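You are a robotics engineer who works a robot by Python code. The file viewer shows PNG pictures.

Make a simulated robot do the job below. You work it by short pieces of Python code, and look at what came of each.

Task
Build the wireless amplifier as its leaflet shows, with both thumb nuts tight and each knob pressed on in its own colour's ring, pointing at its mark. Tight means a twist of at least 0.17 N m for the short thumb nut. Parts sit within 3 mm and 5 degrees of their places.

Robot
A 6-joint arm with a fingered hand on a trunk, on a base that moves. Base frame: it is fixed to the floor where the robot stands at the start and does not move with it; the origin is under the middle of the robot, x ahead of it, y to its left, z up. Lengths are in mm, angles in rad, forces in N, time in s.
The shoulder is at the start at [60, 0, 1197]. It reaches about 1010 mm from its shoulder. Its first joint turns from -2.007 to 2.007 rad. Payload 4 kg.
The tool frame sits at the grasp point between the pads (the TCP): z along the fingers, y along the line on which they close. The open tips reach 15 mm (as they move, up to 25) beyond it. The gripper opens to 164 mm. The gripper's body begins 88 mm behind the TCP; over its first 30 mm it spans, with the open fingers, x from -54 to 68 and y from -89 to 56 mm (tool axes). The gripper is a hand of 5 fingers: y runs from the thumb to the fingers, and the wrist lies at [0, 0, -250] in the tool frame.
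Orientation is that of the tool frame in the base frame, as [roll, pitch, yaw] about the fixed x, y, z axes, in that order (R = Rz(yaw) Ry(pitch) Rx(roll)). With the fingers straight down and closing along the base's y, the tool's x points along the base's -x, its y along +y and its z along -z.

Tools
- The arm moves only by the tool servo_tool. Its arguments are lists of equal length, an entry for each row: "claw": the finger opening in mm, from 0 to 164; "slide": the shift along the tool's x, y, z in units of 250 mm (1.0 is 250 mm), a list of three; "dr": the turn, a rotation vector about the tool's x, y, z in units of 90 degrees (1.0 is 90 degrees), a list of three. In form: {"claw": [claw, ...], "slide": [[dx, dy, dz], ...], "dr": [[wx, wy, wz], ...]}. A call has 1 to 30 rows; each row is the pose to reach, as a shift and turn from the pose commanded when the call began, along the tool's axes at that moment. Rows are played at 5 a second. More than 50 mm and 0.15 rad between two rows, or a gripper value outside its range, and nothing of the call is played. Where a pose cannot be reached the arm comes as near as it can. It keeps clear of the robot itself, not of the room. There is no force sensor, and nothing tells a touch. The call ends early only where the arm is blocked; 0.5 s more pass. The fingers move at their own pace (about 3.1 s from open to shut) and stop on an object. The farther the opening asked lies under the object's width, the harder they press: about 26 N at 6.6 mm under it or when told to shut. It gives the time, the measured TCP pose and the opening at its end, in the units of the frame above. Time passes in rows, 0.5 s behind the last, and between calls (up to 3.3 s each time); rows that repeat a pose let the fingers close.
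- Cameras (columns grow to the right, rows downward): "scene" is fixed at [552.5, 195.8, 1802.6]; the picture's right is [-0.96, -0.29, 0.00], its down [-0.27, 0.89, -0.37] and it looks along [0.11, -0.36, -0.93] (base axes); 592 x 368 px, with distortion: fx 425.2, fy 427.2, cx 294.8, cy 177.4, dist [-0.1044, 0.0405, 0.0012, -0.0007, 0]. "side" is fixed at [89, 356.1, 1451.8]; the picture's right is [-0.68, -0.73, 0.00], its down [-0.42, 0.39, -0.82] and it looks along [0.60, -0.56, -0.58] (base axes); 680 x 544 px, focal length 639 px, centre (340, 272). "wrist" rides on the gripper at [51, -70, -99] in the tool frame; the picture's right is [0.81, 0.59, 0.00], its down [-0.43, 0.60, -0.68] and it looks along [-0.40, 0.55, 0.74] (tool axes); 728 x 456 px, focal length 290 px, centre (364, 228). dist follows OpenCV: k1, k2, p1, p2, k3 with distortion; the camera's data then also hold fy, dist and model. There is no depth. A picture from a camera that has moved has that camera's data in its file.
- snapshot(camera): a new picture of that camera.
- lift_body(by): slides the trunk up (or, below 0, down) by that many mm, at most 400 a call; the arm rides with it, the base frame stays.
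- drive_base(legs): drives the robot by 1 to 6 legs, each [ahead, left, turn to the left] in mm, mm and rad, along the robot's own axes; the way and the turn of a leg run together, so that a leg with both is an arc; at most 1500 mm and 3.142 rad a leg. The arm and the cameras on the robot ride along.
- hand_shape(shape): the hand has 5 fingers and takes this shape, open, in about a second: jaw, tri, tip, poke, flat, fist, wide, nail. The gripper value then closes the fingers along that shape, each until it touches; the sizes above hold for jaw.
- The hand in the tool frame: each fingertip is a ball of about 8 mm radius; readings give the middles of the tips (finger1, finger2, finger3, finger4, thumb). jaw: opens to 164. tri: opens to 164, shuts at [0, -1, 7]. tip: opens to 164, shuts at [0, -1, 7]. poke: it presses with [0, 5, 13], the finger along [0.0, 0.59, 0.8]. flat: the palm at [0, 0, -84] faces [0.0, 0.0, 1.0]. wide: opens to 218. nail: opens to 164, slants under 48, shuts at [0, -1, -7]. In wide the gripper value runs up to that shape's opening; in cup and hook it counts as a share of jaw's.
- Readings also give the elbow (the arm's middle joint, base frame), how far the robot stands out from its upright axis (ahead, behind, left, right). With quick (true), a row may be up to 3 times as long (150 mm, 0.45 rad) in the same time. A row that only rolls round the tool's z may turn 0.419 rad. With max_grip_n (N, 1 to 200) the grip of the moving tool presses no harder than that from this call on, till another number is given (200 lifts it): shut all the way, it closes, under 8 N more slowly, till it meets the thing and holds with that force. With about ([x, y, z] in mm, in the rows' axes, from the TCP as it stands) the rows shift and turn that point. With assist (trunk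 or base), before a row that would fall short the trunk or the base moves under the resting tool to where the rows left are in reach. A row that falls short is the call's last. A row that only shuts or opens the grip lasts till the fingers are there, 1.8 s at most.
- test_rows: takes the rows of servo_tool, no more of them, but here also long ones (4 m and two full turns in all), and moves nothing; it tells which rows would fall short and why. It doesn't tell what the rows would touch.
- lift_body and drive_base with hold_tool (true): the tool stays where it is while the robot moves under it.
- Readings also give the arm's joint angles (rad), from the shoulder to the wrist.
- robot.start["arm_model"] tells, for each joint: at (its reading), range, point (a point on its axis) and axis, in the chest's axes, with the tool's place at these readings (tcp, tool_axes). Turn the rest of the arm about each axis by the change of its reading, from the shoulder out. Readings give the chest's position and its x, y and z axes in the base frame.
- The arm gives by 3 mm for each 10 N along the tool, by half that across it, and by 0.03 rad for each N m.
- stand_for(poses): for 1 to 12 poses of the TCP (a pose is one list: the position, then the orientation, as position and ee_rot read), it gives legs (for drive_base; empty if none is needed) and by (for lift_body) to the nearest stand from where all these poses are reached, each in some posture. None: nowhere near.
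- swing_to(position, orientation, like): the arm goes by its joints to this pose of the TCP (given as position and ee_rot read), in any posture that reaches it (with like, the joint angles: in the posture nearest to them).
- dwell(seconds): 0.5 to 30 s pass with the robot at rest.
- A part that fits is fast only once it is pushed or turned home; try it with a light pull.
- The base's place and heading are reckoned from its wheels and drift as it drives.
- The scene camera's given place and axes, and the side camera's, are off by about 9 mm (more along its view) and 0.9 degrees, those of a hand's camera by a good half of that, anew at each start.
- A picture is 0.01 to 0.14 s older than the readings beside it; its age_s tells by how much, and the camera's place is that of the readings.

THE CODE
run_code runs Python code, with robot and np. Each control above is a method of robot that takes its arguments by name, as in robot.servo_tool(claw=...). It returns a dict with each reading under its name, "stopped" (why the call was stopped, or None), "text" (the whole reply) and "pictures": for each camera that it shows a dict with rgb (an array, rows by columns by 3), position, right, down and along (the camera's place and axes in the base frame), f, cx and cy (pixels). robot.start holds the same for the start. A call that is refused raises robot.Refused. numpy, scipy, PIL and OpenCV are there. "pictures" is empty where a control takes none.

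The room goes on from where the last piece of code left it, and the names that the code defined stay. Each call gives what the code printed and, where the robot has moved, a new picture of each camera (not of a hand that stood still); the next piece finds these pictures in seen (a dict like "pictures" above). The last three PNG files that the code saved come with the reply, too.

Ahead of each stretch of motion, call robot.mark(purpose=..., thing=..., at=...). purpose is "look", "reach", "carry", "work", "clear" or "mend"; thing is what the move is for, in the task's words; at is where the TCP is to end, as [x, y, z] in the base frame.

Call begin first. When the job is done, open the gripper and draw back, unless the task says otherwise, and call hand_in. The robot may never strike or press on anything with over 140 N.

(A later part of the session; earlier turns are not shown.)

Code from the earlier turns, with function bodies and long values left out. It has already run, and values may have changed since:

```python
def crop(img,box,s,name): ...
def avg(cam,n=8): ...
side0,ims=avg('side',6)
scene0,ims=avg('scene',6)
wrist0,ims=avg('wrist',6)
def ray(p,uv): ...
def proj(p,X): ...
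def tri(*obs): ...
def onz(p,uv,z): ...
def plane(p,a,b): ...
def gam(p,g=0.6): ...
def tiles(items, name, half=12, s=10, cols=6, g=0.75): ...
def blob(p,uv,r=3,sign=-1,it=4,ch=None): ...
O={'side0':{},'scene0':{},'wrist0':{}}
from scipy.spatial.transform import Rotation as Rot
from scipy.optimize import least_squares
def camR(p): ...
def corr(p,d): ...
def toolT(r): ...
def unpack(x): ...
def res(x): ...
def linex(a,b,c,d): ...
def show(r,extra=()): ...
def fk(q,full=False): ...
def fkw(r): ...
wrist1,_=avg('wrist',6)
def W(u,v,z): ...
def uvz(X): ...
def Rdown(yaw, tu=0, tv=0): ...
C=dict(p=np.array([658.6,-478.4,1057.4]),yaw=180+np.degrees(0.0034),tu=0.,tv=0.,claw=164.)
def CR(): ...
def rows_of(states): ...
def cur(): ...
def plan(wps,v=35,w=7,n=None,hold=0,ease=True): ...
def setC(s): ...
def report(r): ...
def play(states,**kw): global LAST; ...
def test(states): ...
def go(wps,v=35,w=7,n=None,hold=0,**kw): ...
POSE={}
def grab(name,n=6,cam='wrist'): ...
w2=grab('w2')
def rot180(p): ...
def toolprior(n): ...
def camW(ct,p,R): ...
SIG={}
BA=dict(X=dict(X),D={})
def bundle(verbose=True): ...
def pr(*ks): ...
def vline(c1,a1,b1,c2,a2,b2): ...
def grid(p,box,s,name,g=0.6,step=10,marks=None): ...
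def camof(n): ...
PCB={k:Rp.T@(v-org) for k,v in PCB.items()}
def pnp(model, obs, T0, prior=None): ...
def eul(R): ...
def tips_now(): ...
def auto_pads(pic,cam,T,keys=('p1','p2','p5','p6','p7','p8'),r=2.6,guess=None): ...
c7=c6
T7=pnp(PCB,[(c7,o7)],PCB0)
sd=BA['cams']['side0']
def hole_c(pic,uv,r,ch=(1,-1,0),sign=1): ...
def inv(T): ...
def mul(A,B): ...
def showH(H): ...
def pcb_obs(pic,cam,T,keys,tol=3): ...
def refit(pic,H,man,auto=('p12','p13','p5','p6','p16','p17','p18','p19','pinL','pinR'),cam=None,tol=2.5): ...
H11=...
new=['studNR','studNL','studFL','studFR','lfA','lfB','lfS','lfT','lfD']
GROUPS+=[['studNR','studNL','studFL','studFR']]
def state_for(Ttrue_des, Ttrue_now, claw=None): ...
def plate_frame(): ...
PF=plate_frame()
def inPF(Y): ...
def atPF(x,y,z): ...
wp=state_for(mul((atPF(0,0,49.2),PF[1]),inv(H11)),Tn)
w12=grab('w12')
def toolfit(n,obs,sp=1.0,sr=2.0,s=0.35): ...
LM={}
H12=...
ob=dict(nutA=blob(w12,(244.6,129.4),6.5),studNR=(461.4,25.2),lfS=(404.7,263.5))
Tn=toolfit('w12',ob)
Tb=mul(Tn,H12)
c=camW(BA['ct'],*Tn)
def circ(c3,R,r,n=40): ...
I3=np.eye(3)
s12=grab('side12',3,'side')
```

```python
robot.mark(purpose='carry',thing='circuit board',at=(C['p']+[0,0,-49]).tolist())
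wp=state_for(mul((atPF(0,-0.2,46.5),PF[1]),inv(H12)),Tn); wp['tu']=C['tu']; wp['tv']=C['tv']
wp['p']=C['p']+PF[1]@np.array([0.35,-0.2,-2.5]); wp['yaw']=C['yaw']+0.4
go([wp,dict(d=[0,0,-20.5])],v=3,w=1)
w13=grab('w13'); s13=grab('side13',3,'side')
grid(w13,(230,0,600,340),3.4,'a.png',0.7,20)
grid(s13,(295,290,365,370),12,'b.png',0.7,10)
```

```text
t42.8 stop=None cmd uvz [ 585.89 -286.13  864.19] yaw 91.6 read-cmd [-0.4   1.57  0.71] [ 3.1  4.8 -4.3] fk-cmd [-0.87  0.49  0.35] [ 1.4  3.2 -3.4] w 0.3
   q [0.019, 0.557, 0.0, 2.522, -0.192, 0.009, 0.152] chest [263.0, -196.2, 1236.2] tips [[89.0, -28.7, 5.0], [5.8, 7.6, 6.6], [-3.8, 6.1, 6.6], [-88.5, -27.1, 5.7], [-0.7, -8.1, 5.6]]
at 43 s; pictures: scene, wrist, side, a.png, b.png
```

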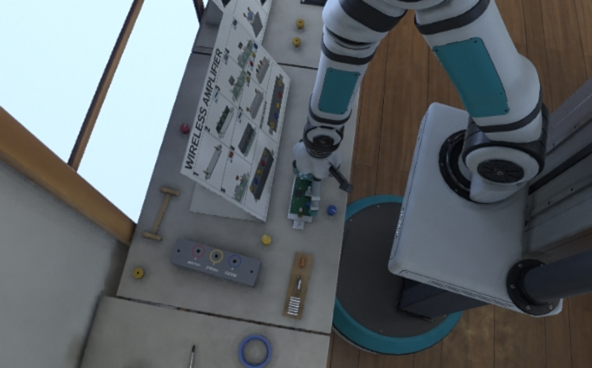

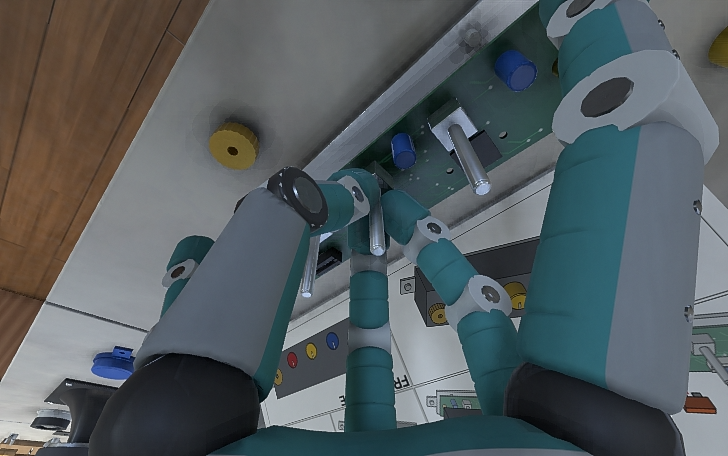

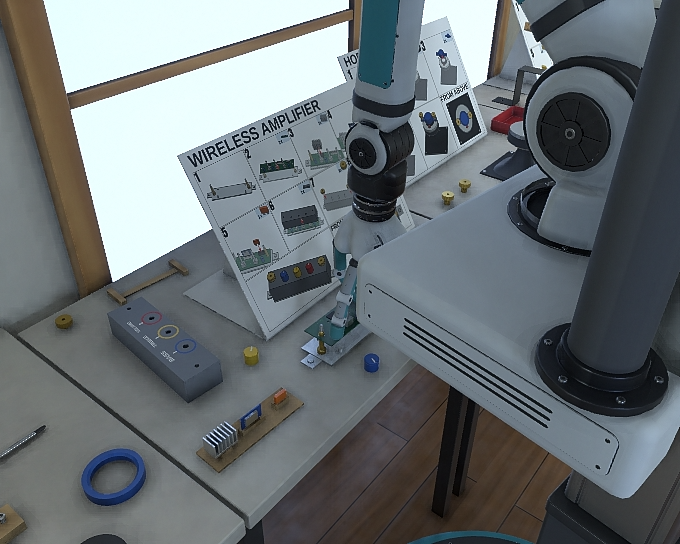

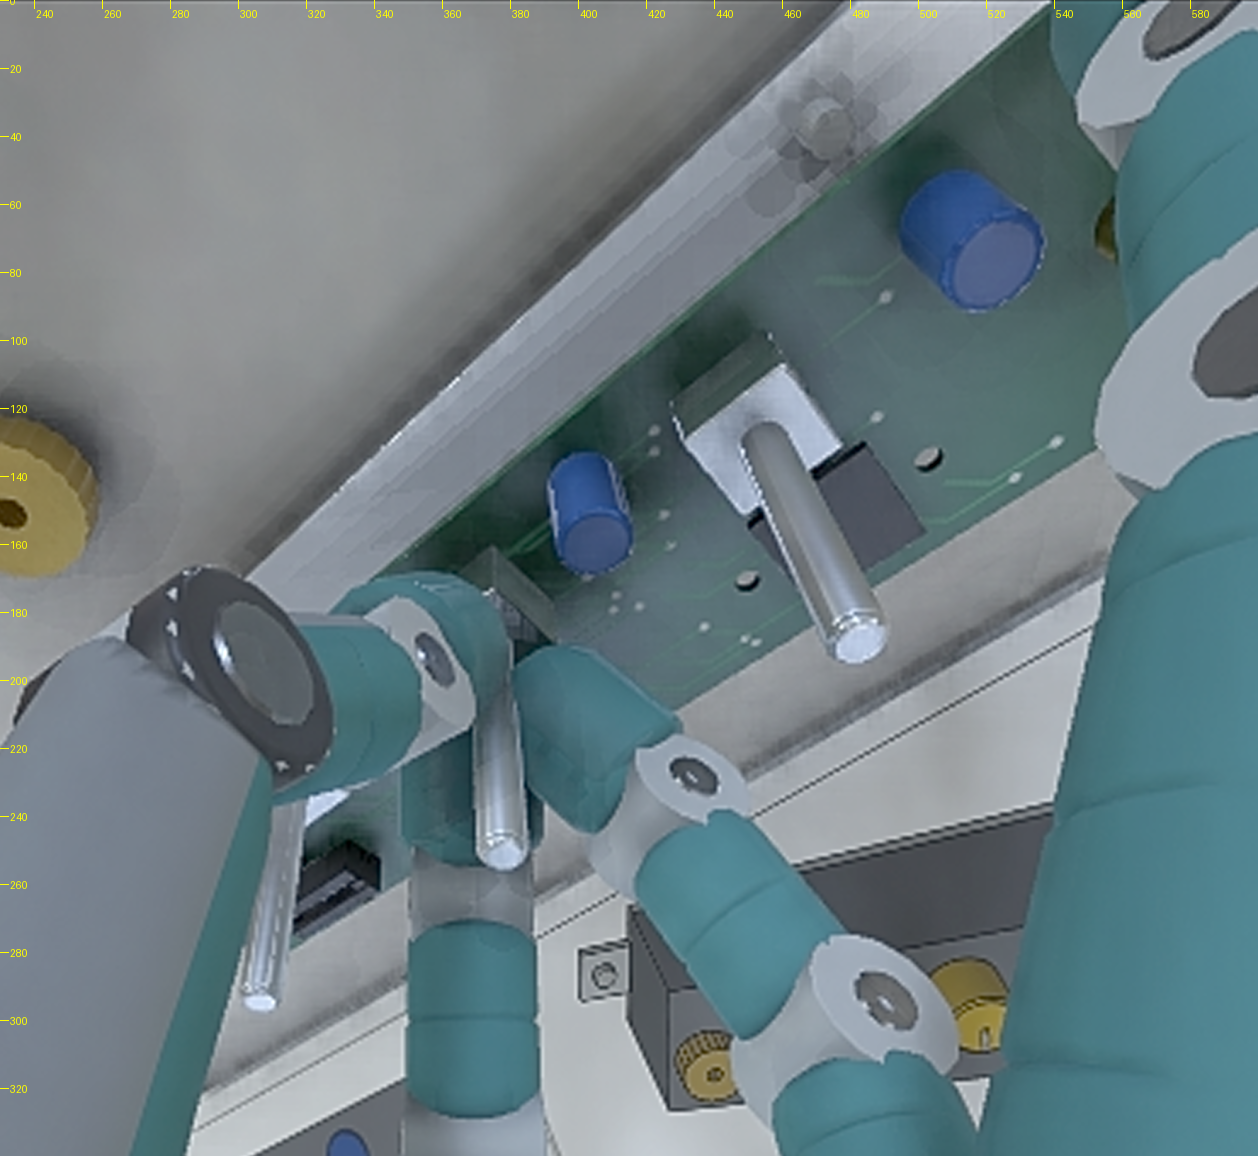

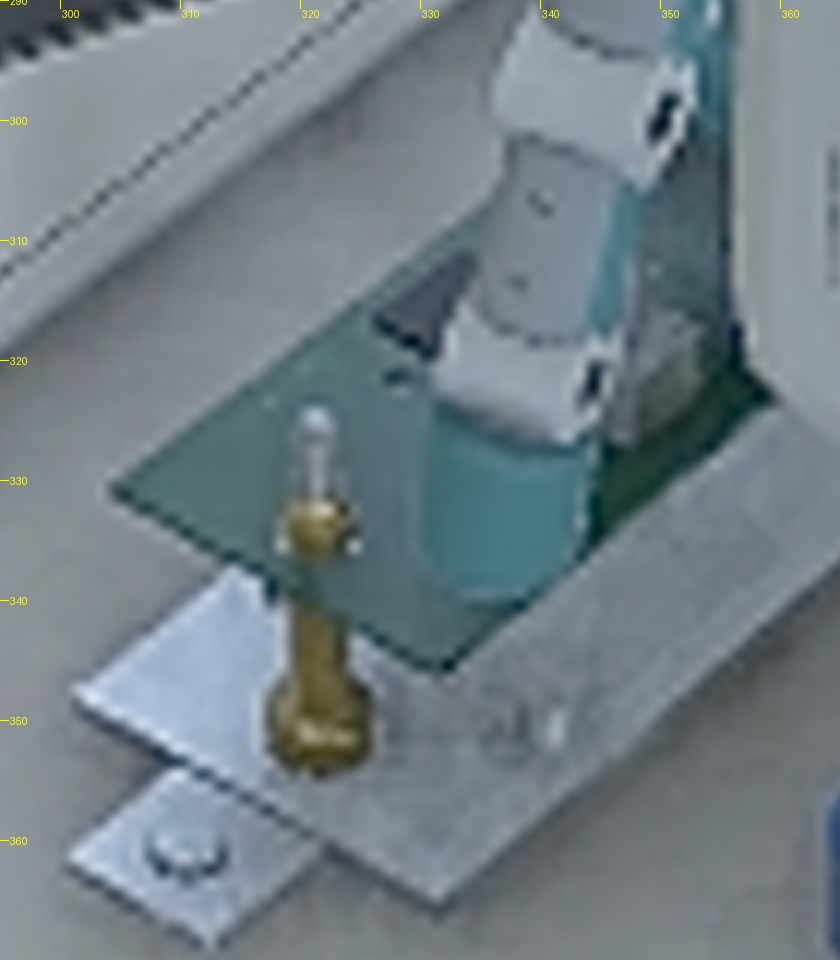

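```python
go([dict(d=[0,0,-25],tv=-0.52),dict(d=[0,0,-4])],v=4,w=1,hold=1)
w14=grab('w14'); s14=grab('side14',3,'side')
grid(w14,(180,0,600,340),3.2,'a.png',0.7,20)
grid(s14,(295,290,365,370),12,'b.png',0.7,10,[proj(sd,atPF(*PCB[k])) for k in ('pcbLN','pcbLF','pinL')])
```

```text
t45.5 stop=None cmd uvz [ 585.89 -286.13  835.19] yaw 91.6 read-cmd [-0.35  1.16  3.31] [-4.2  1.2 -4.3] fk-cmd [0.4  0.25 3.37] [-1.8  1.4 -3.4] w 1.7
   q [0.019, 0.656, 0.0, 2.485, 0.026, -0.054, -0.066] chest [262.4, -196.3, 1236.3] tips [[89.0, -28.7, 5.0], [6.2, 7.5, 6.0], [-3.8, 5.0, 6.0], [-88.5, -27.1, 5.7], [-0.7, -8.1, 5.6]]
at 45 s; pictures: scene, wrist, side, a.png, b.png
```

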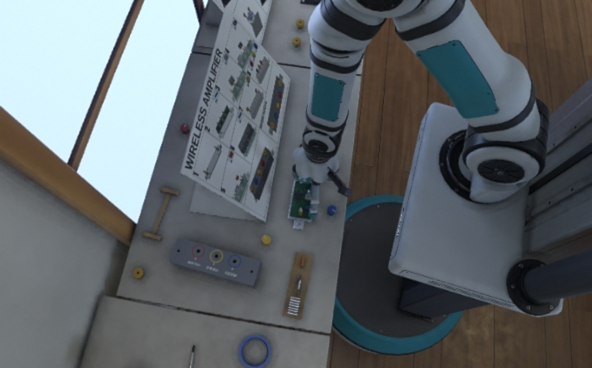

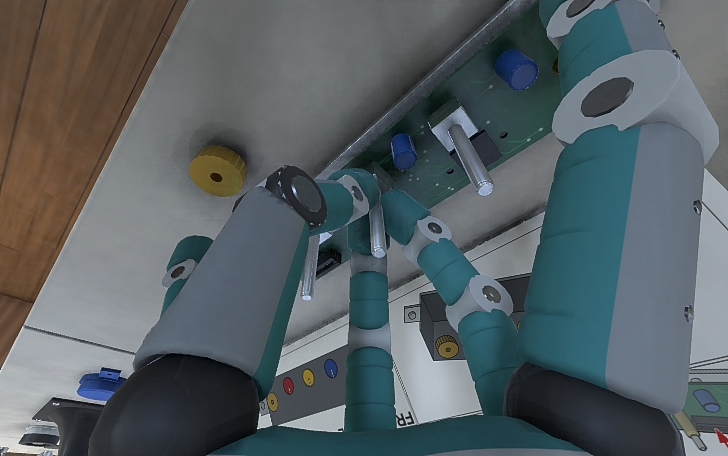

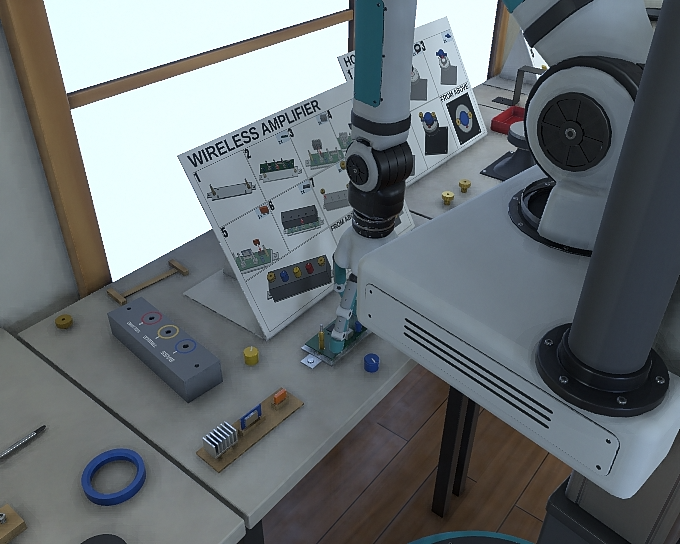

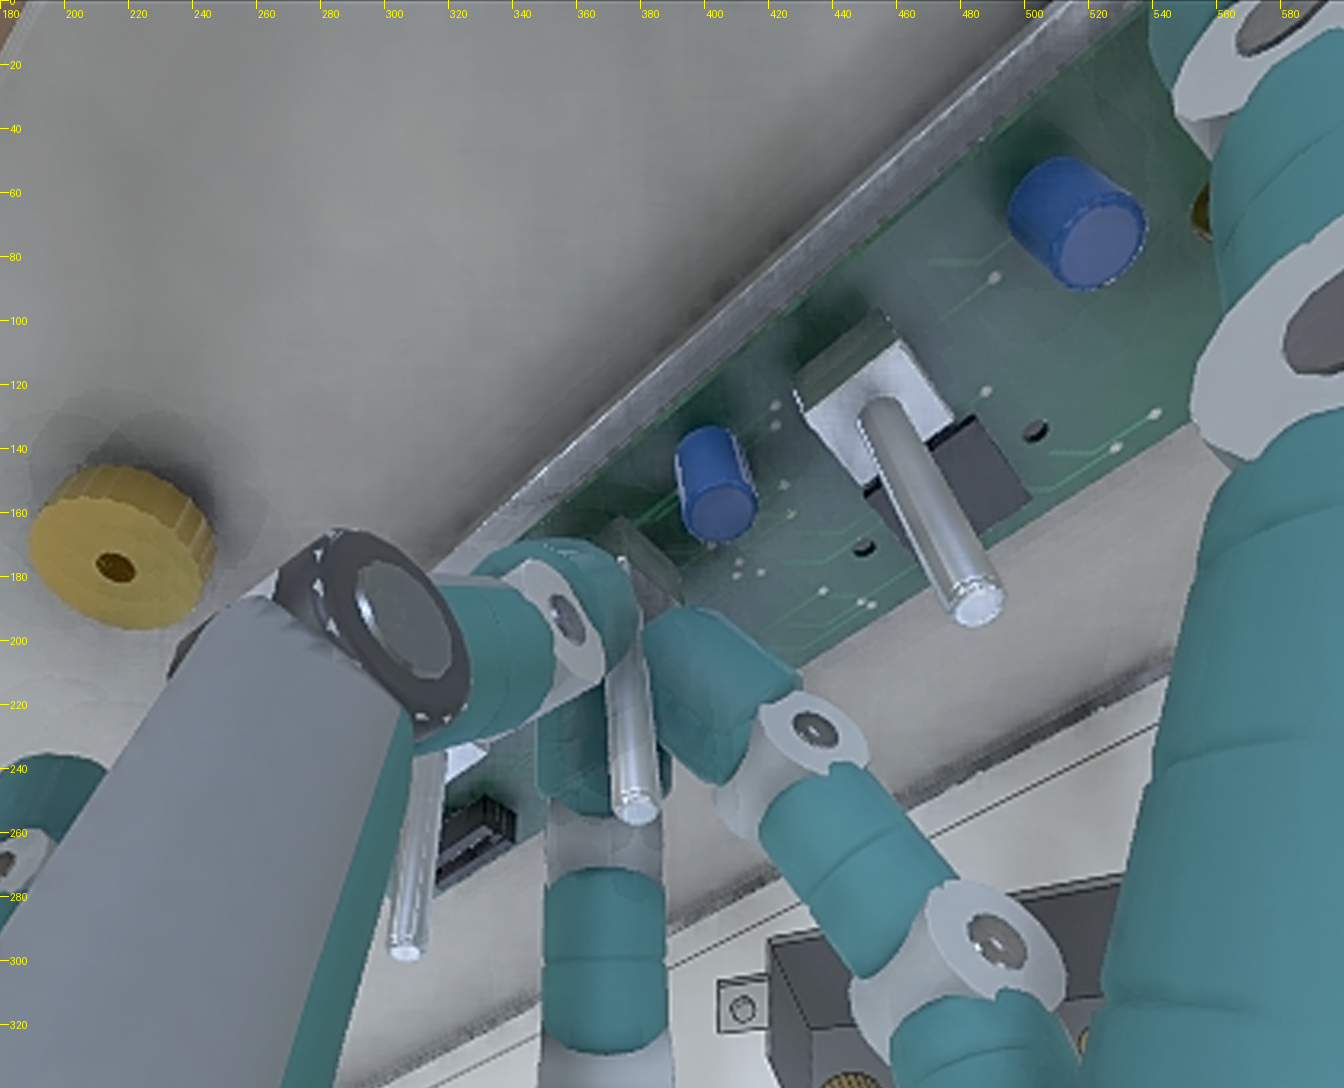

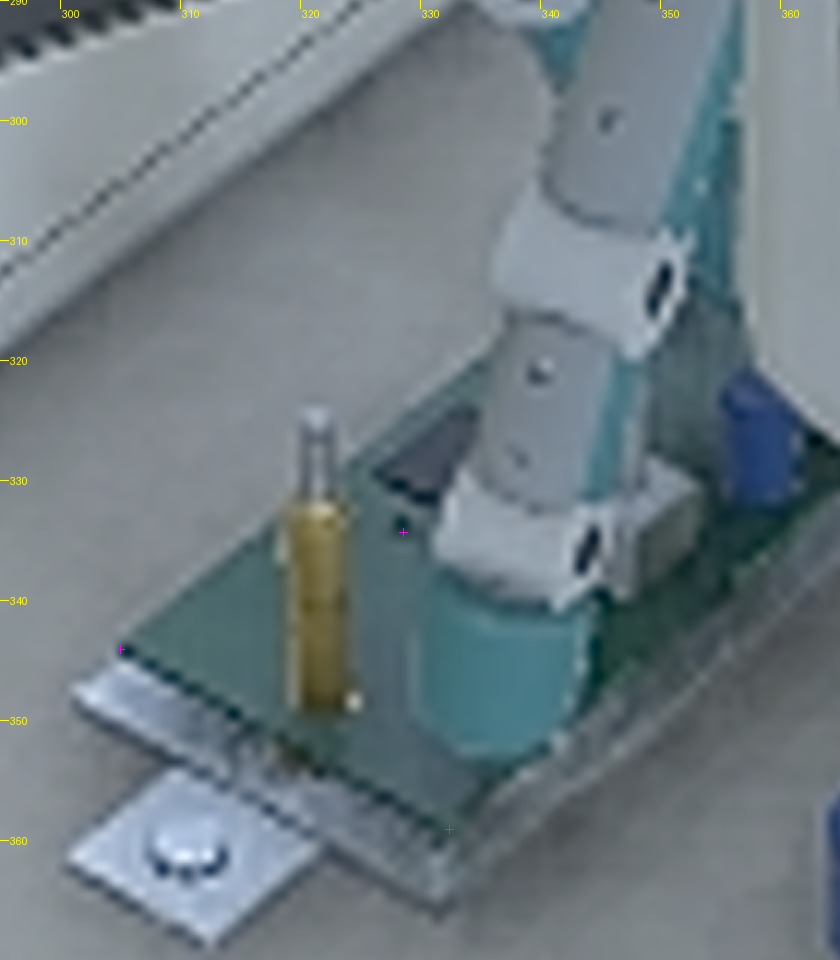

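```python
grid(side0,(190,380,310,480),11,'a.png',0.7,10)
grid(wrist0,(355,245,435,320),14,'b.png',0.7,10)
grid(scene0,(275,245,325,325),14,'c.png',0.7,10)
```

```text
at 45 s; pictures: a.png, b.png, c.png
```

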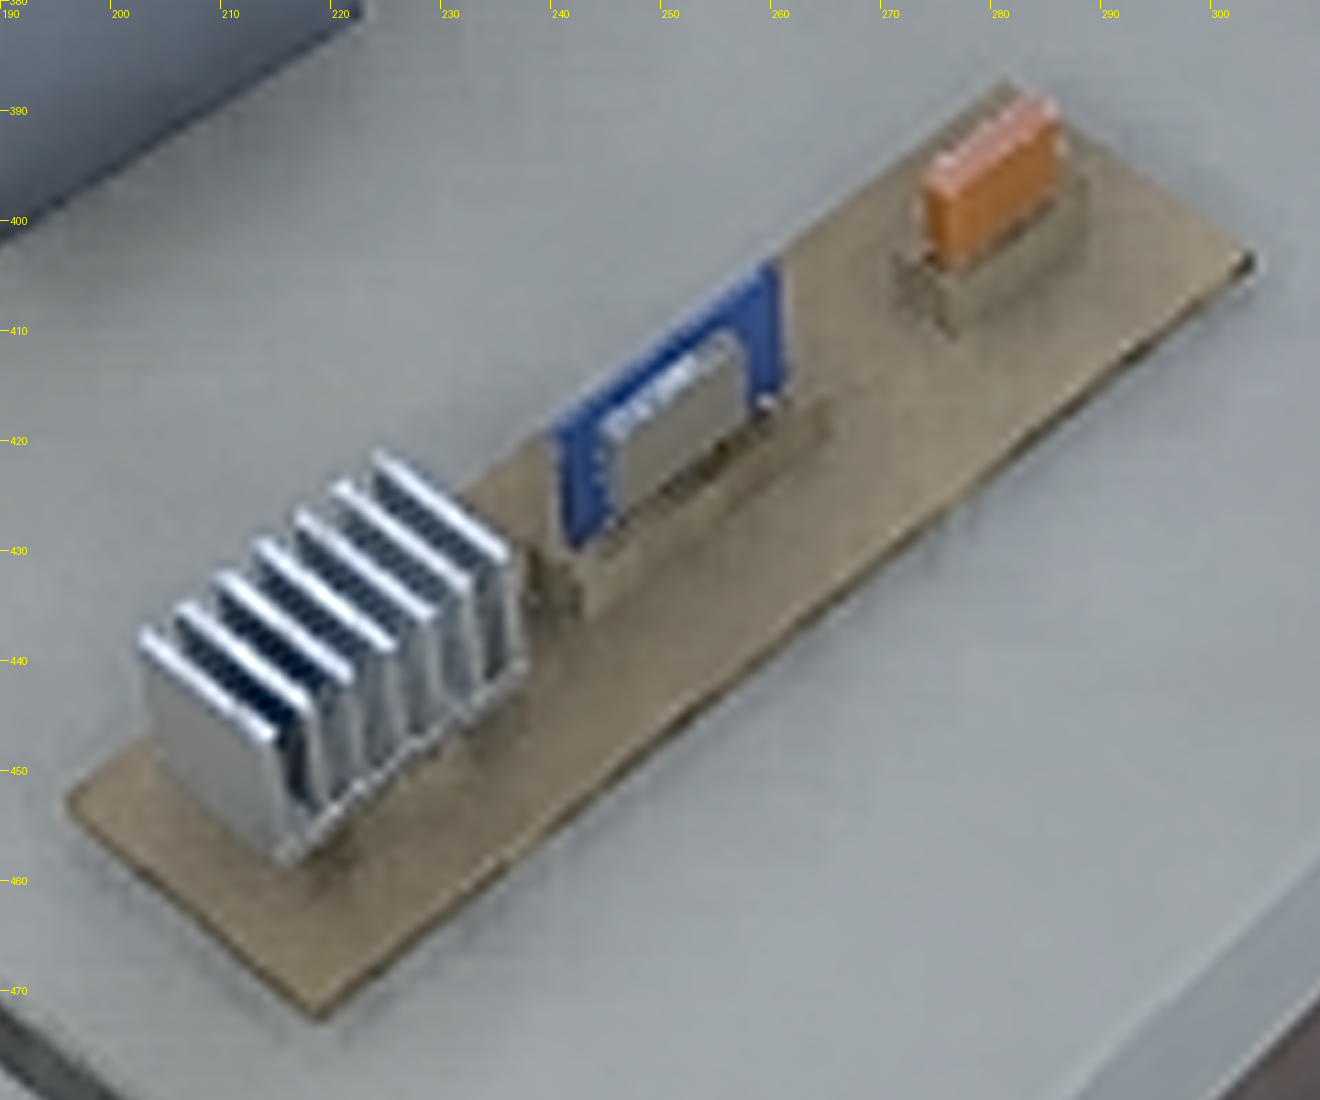

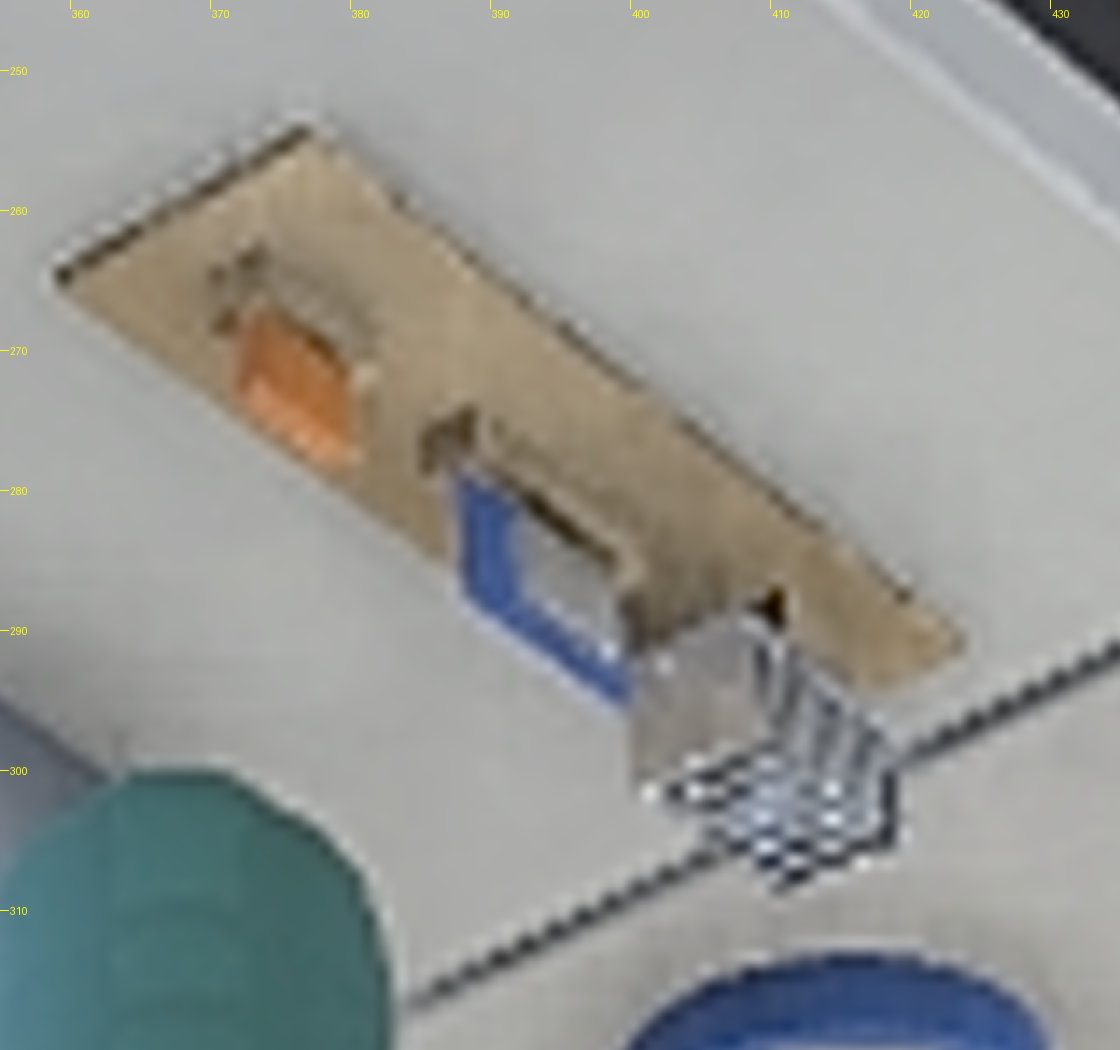

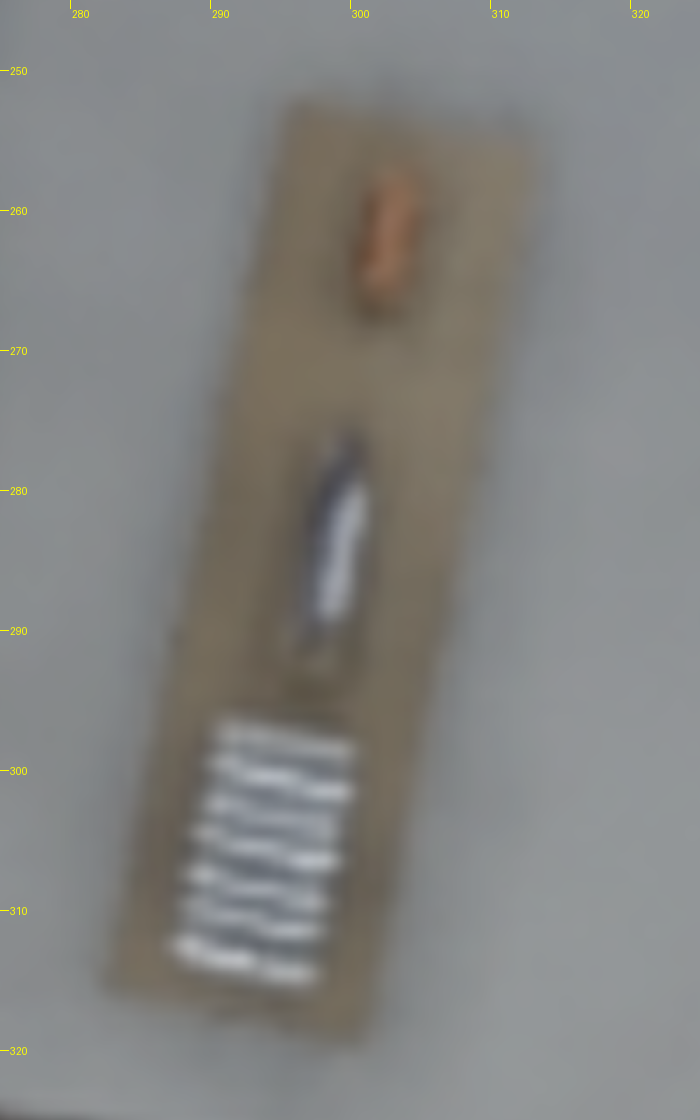

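```python
sd,sc,c0=BA['cams']['side0'],BA['cams']['scene0'],BA['cams']['wrist0']
pts={'hs_LN':((214.3,447.3),(297.5,315.2),(418.7,304.5)),'hs_LF':((202.7,438),(287.3,313),(410.5,308.3)),'hs_RN':((236.6,430),(300.6,298),(409.5,298.5)),'hs_RF':((224.5,420.8),(290.3,296),(400.8,301.8)),
'bt_L':((240.6,418.8),(297,290.3),None),'bt_R':((260.3,403.7),(299.5,276.3),(388.7,287.8)),'fu_L':((274.8,396.3),(302.3,265.7),(379.8,277.8)),'fu_R':((285,388.8),(303.7,257.2),(372.7,272.8))}
M={}
for k,(a,b,c) in pts.items():
    Y,e=tri((sd,a),(sc,b),*([(c0,c)] if c else [])); M[k]=Y; print(k,uvz(Y),e)
def vert(cam,uv,Y):
    o,d=ray(cam,uv); t=((Y-o)[:2]@d[:2])/(d[:2]@d[:2]); return o+d*t
print('hs bottom',uvz(vert(sd,(216,459),M['hs_LN'])),uvz(vert(sd,(237.7,441),M['hs_RN'])))
print('bt slot top',uvz(vert(sd,(242,430),M['bt_L'])),'fuse bottom',uvz(vert(sd,(275.5,404),M['fu_L'])))
pr('hol1','hol2','hol3')
```

```text
hs_LN [566.71  41.35 831.24] [0.2, 1.5, 1.4]
hs_LF [588.46  40.96 830.95] [0.5, 0.5, 0.2]
hs_RN [564.7    6.13 834.39] [1.3, 1.2, 0.9]
hs_RF [587.17   5.6  832.93] [0.3, 1.6, 1.4]
bt_L [575.79 -10.66 830.29] [0.1, 0.1]
bt_R [574.75 -43.05 831.23] [1.1, 1.0, 0.1]
fu_L [573.21 -69.06 824.11] [0.8, 0.8, 0.5]
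fu_R [573.07 -88.57 823.5 ] [0.3, 0.2, 0.2]
hs bottom [566.74  41.41 809.83] [565.08   6.63 812.15]
bt slot top [575.81 -10.64 809.29] fuse bottom [572.96 -69.33 810.57]
hol1 [ 550.11 -101.34  801.18]
hol2 [555.41  48.12 801.1 ]
hol3 [599.12  47.36 801.16]
at 45 s; pictures: none, as the robot has not moved
```

```python
robot.mark(purpose='clear',thing='circuit board',at=(C['p']+[0,0,50]).tolist())
s=cur(); s[2]+=2.5; s1=s.copy(); s1[6]=28
play([s,s1])
robot.mark(purpose='reach',thing='heat sink',at=W(568,15,905).tolist())
p0=uvz(C['p'])
st=plan([dict(p=W(p0[0]+1,p0[1],862),tu=2,tv=-0.3),dict(p=W(p0[0]+3,p0[1]+5,892),tu=0,tv=0),dict(p=W(588,-170,915),yaw=108,claw=80),dict(p=W(568,15,905),yaw=132,claw=164)],v=28)
print(len(st)); test(st)
play(st)
r=robot.hand_shape(shape='jaw'); LAST=r; report(r)
w15=grab('w15')
grid(w15,(230,20,560,300),4,'a.png',0.8,20)
```

```text
t47.4 stop=None cmd uvz [ 585.89 -286.13  837.69] yaw 91.6 read-cmd [-0.42  1.37 -0.89] [-1.3  4.3 -3.3] fk-cmd [ 0.14 -0.76  0.56] [-1.6  3.9 -5.4] w 27.3
   q [0.023, 0.656, 0.0, 2.485, 0.023, -0.052, -0.065] chest [263.0, -196.2, 1236.2] tips [[113.1, -36.5, -10.9], [13.5, 18.2, 7.0], [-13.0, 18.2, 6.2], [-112.1, -35.5, -9.7], [0.4, -22.0, 5.9]]
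16
every row is in reach
fingertips at the last pose, as now bent (base frame): [[457.0, 154.0, 916.0], [564.0, 117.0, 898.0], [582.0, 98.0, 899.0], [608.0, -12.0, 915.0], [543.0, 80.0, 898.0]]
t51.1 stop=None cmd uvz [568.  15. 905.] yaw 132.0 read-cmd [-1.71  0.64  0.  ] [ 1.8  2.4 -0.8] fk-cmd [-1.38  1.89 -0.2 ] [-1.1  1.9 -0.4] w 93.4
   q [-0.876, 0.51, 0.0, 2.3, 0.007, 0.332, 0.14] chest [261.1, -192.8, 1235.8] tips [[112.2, -36.2, -9.1], [31.5, 44.2, 7.2], [-32.7, 44.0, 6.9], [-112.2, -37.3, -11.6], [-0.2, -54.4, 6.8]]
t52.1 stop=None cmd uvz [568.  15. 905.] yaw 132.0 read-cmd [-1.7   0.74 -0.1 ] [ 1.8  2.4 -0.8] fk-cmd [-1.05  2.34 -0.2 ] [ 0.8  1.2 -0.3] w 163.0
   q [-0.876, 0.51, 0.0, 2.3, 0.009, 0.33, 0.138] chest [261.2, -192.8, 1235.8] tips [[86.1, -28.6, 6.5], [53.0, 72.8, 7.2], [-53.0, 71.9, 7.2], [-87.3, -27.3, 6.2], [-1.0, -90.5, 7.5]]
at 52 s; pictures: scene, wrist, side, a.png
```

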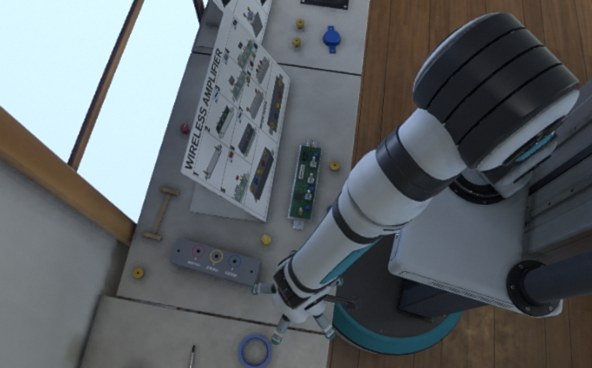

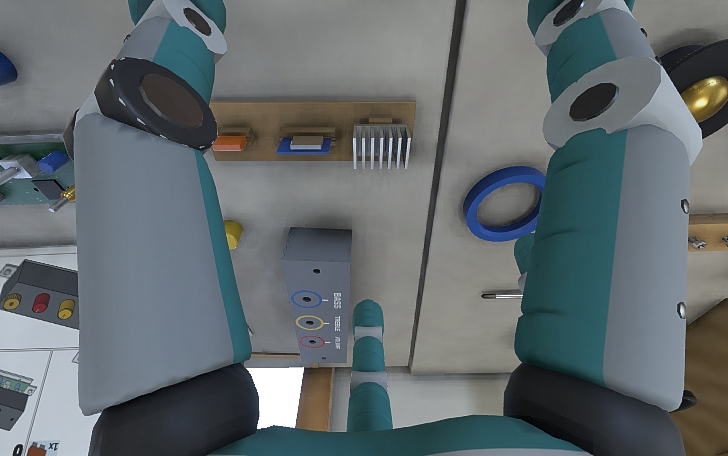

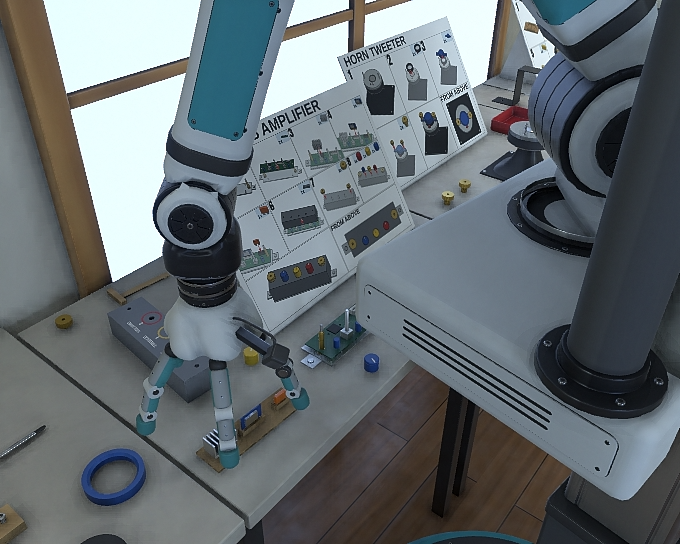

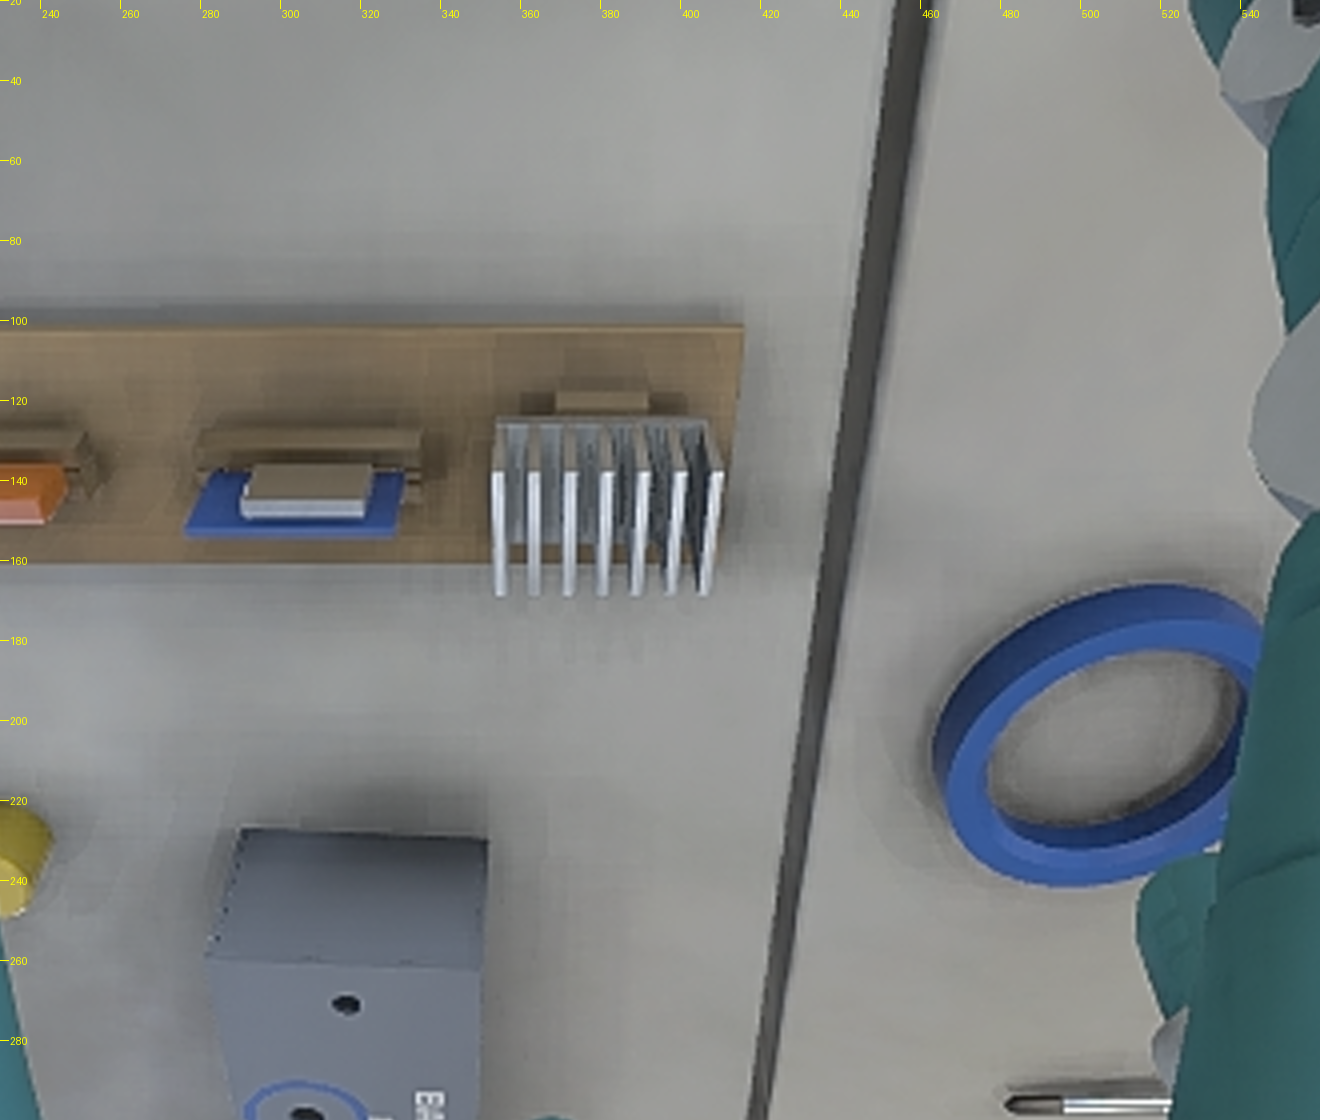

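```python
grid(w15,(340,95,425,180),14,'a.png',0.8,5)
grid(w15,(205,115,340,165),10,'b.png',0.8,5)
grid(w15,(275,220,365,370),8,'c.png',0.8,10)
```

```text
at 52 s; pictures: a.png, b.png, c.png
```

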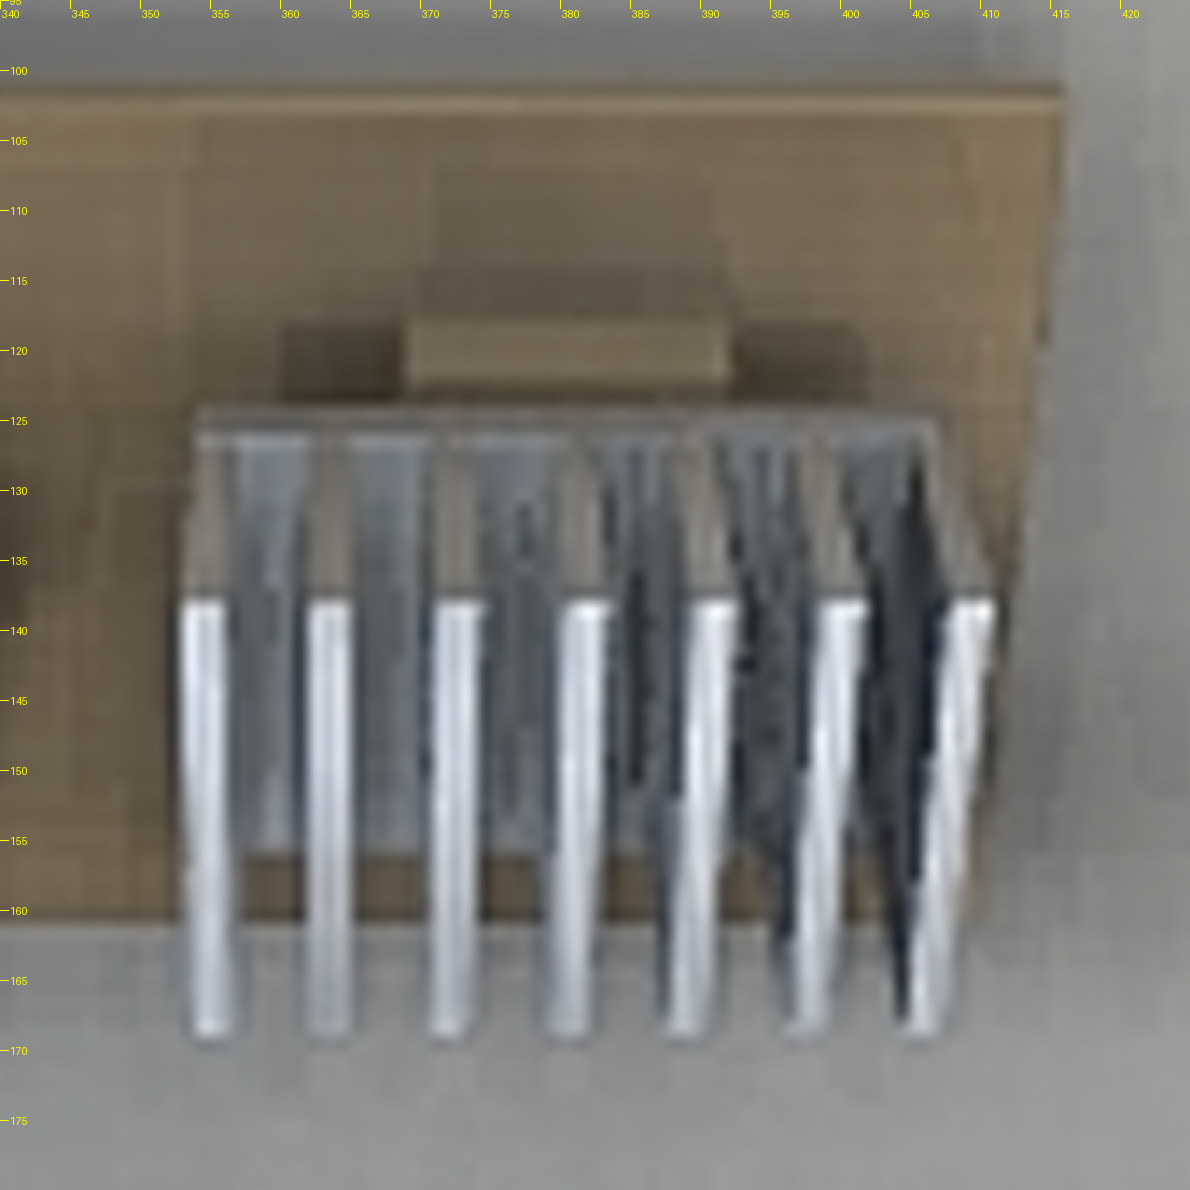

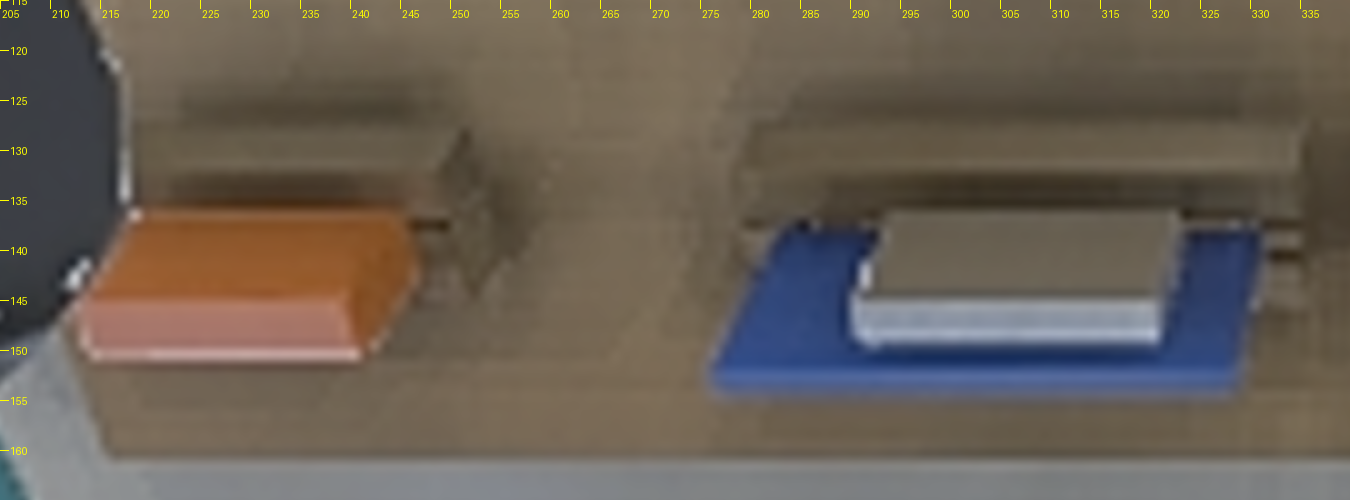

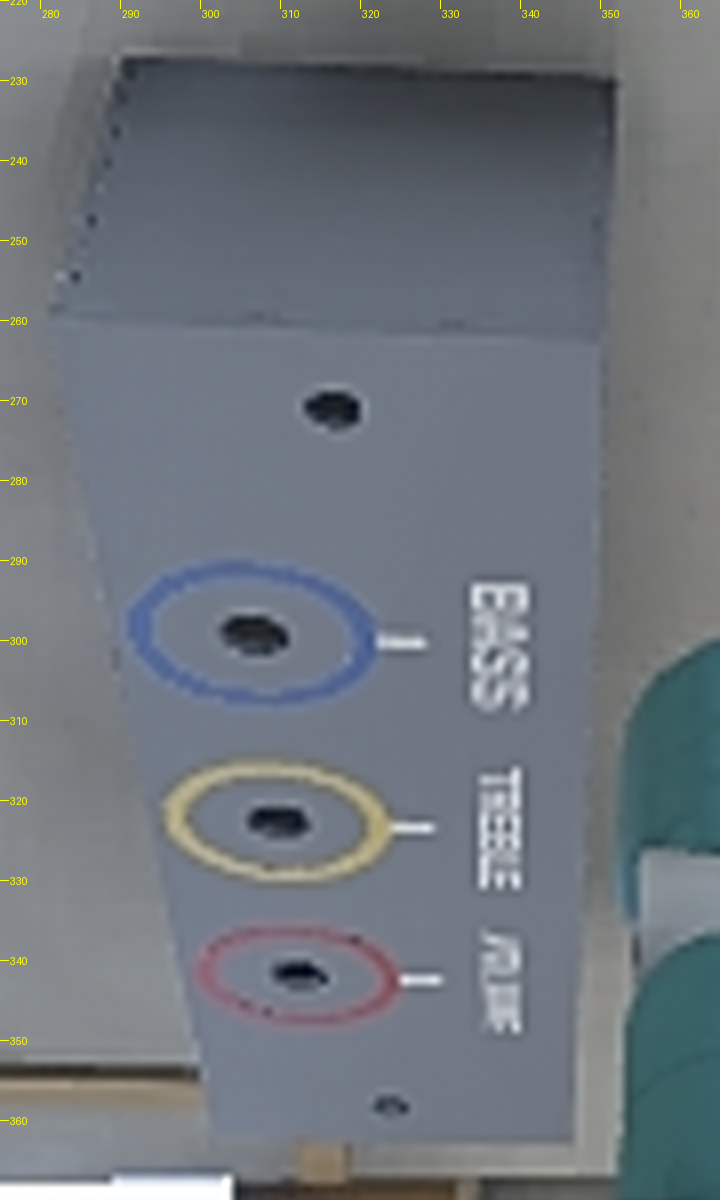

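```python
O['w15']=dict(cov_h2=blob(w15,(316.6,271.2),4.5),cov_b=blob(w15,(306.9,299.3),5.5),cov_y=blob(w15,(309.8,322.6),5),cov_r=blob(w15,(312.3,341.8),4.5),cov_h1=blob(w15,(323.9,358),3),covBa=(281.2,259.5),covBb=(350.4,262.9),
 hol2=(416.3,102),hol3=(409.8,161),hs_LN=(411,137.9),hs_LF=(407.3,169.2),hs_RN=(352.9,137.9),hs_RF=(353.6,169.2),hs_bLN=(407.2,124),hs_bRN=(353.8,124),
 bt_L=(329,153.1),bt_R=(275.9,153.1),can_L=(321.5,144.9),can_R=(290,144.9),fu_LN=(238.8,144.9),fu_RN=(212.6,144.9),fu_LF=(241.3,151.2),fu_RF=(214.3,151.2))
O['side0'].update(hs_LN=(214.3,447.6),hs_LF=(202.3,438),hs_RN=(236.9,430),hs_RF=(224.5,420.5),hs_bLN=(216,459.3),hs_bRN=(238.2,441),bt_L=(240.4,418.8),bt_R=(260.4,403.5),can_L=(245.7,420.3),can_R=(257.4,411.2),fu_LN=(276,397.7),fu_RN=(286.2,390),fu_LF=(273.5,395.6),fu_RF=(283.8,388))
GROUPS[1]+=['covBa','covBb']; GROUPS+=[['hs_LN','hs_LF','hs_RN','hs_RF'],['hs_bLN','hs_bRN'],['bt_L','bt_R'],['can_L','can_R'],['fu_LN','fu_RN','fu_LF','fu_RF']]
O['scene0'].update(hs_LN=(297.5,315.4),hs_LF=(287.2,313.2),hs_RN=(300.6,298),hs_RF=(290.3,295.9))
for k in ('hs_LN','hs_LF','hs_RN','hs_RF'): SIG[('scene0',k)]=0.7
O['w12']=ob.copy(); POSE['w12']['sp']=1.2
bundle(); pr(*[k for k in BA['X'] if k[:3] in('hs_','bt_','can','fu_','cov','hol','pos')])
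```

```text
cost 91.0 n 640 306 outliers [('side0', 'pcbLN', array([ 0.8, -0. ])), ('scene0', 'hol1', array([-0.4,  1.1])), ('wrist0', 'tabBL', array([ 3.9, -1.4])), ('wrist1', 'plNL', array([-2.3,  0.3]))]
he [-2.75  1.3   3.67  0.78 -1.27 -2.32] +- [0.59 0.68 0.98 1.24 1.56 1.75] cam in tool [ 46.75 -68.44 -97.18]
wrist0 true-cmd [-0.61 -0.49 -0.26] [-0.4  1.4  2.5] dev [-1.1 -0.7 -0.1 -0.   0.9  2.6]
wrist1 true-cmd [ 0.32  0.42 -0.49] [-0.7  1.3 -0.5] dev [ 0.3 -0.2 -0.2 -0.5 -0.2 -1.1]
w2 true-cmd [-0.21  0.95 -0.15] [0.1 2.  2.1] dev [ 0.2  0.3  0.  -0.  -0.2  0.4]
w3 true-cmd [-0.15  0.91 -0.77] [-1.6  3.3  1.7] dev [ 0.3  0.6  0.5 -0.2 -0.3 -0.9]
w4 true-cmd [-0.71  0.35 -0.57] [ 0.7  2.2 -2. ] dev [-0.3 -0.4 -0.3  0.3 -0.3  0.7]
w5 true-cmd [-0.93  0.85  0.1 ] [-1.6  3.1 -0.3] dev [-0.1 -0.5 -0.2 -0.4  0.1  0. ]
w11 true-cmd [-0.05  1.67  1.11] [-1.6  1.6 -5.1] dev [-0.1  1.1 -0.1  0.4 -0.2 -0.2]
w12 true-cmd [-0.15  1.68  0.58] [-2.3  3.1  1.9] dev [-0.3  1.   0.7  0.2  0.2 -0.3]
w15 true-cmd [-0.7   0.78 -0.07] [0.3 1.3 0.9] dev [-0.1 -0.3  0.2 -1.  -0.1  1.2]
bt_L [575.18  -9.86 830.72]
bt_R [574.07 -44.28 830.73]
can_L [571.45 -14.76 826.37]
can_R [570.81 -35.22 826.36]
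covBa [666.71 -59.73 840.35]
covBb [672.22  -2.04 840.41]
covRa [868.17 -78.65 840.36]
covRb [874.07 -20.8  840.4 ]
cov_b [725.56 -47.96 840.36]
cov_h1 [858.06 -48.26 840.38]
cov_h2 [682.65 -32.07 840.41]
cov_r [813.07 -56.1  840.34]
cov_y [769.05 -51.99 840.4 ]
fu_LF [575.83 -69.89 823.29]
fu_LN [571.18 -69.97 823.27]
fu_RF [575.18 -88.18 823.28]
fu_RN [570.59 -87.56 823.28]
hol1 [ 549.79 -101.11  801.02]
hol2 [555.18  48.58 800.96]
hol3 [599.38  47.51 801.  ]
hs_LF [588.08  41.5  831.81]
hs_LN [565.84  42.23 831.84]
hs_RF [587.14   5.44 831.82]
hs_RN [564.72   6.23 831.84]
hs_bLN [565.97  42.24 810.59]
hs_bRN [564.9    6.19 810.65]
postF [ 600.32 -370.23  853.97]
postN [ 598.09 -193.39  854.08]
at 52 s; pictures: none, as the robot has not moved
```

```python
PCB['cap2']=T7[1].T@(onz(c7,(540.5,95),T7[0][2]+14.1)-T7[0]); print('cap2',PCB['cap2'],T7[1].T@(onz(c7,(558.8,88),T7[0][2]+14.1)-T7[0]))
tgt=W(575.95,23.1,834.4)
robot.mark(purpose='reach',thing='heat sink',at=tgt.tolist())
def lin(s0,s1,n,ease=False):
    t=(np.arange(n)+1)/n
    if ease: t=t*t*(3-2*t)
    return [s0+(s1-s0)*a for a in t]
def st_(base=None,**kw):
    s=(cur() if base is None else base).copy()
    if 'p' in kw: s[:3]=kw['p']
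    if 'd' in kw: s[:3]+=kw['d']
    for i,k in enumerate(('yaw','tu','tv','claw')):
        if k in kw: s[3+i]=kw[k]
    return s
a=st_(p=tgt+[0,0,22],yaw=132.1,claw=44); b=st_(a,p=tgt)
rows=lin(cur(),a,14)+lin(a,b,6)
for i,s in enumerate(rows): s[6]=44 if i>0 else 44
play(rows,max_grip_n=10)
w16=grab('w16'); s16=grab('side16',3,'side')
grid(w16,(270,120,470,300),6,'a.png',0.8,10)
grid(s16,(170,370,290,480),8,'b.png',0.8,10)
```

```text
cap2 [-16.52  21.36  14.11] [-15.77  26.2   14.12]
t56.5 stop=None cmd uvz [575.95  23.1  834.4 ] yaw 132.1 read-cmd [-0.82  1.6   0.1 ] [ 1.8  2.4 -2.6] fk-cmd [-1.26  2.27  0.33] [ 0.8  1.5 -2.2] w 44.5
   q [-0.878, 0.73, 0.0, 2.204, 0.016, 0.206, 0.133] chest [261.4, -192.6, 1235.8] tips [[28.7, -8.6, 6.4], [16.6, 23.9, 7.3], [-16.9, 24.4, 6.7], [-27.9, -9.7, 7.0], [-0.1, -29.4, 5.9]]
at 56 s; pictures: scene, wrist, side, a.png, b.png
```

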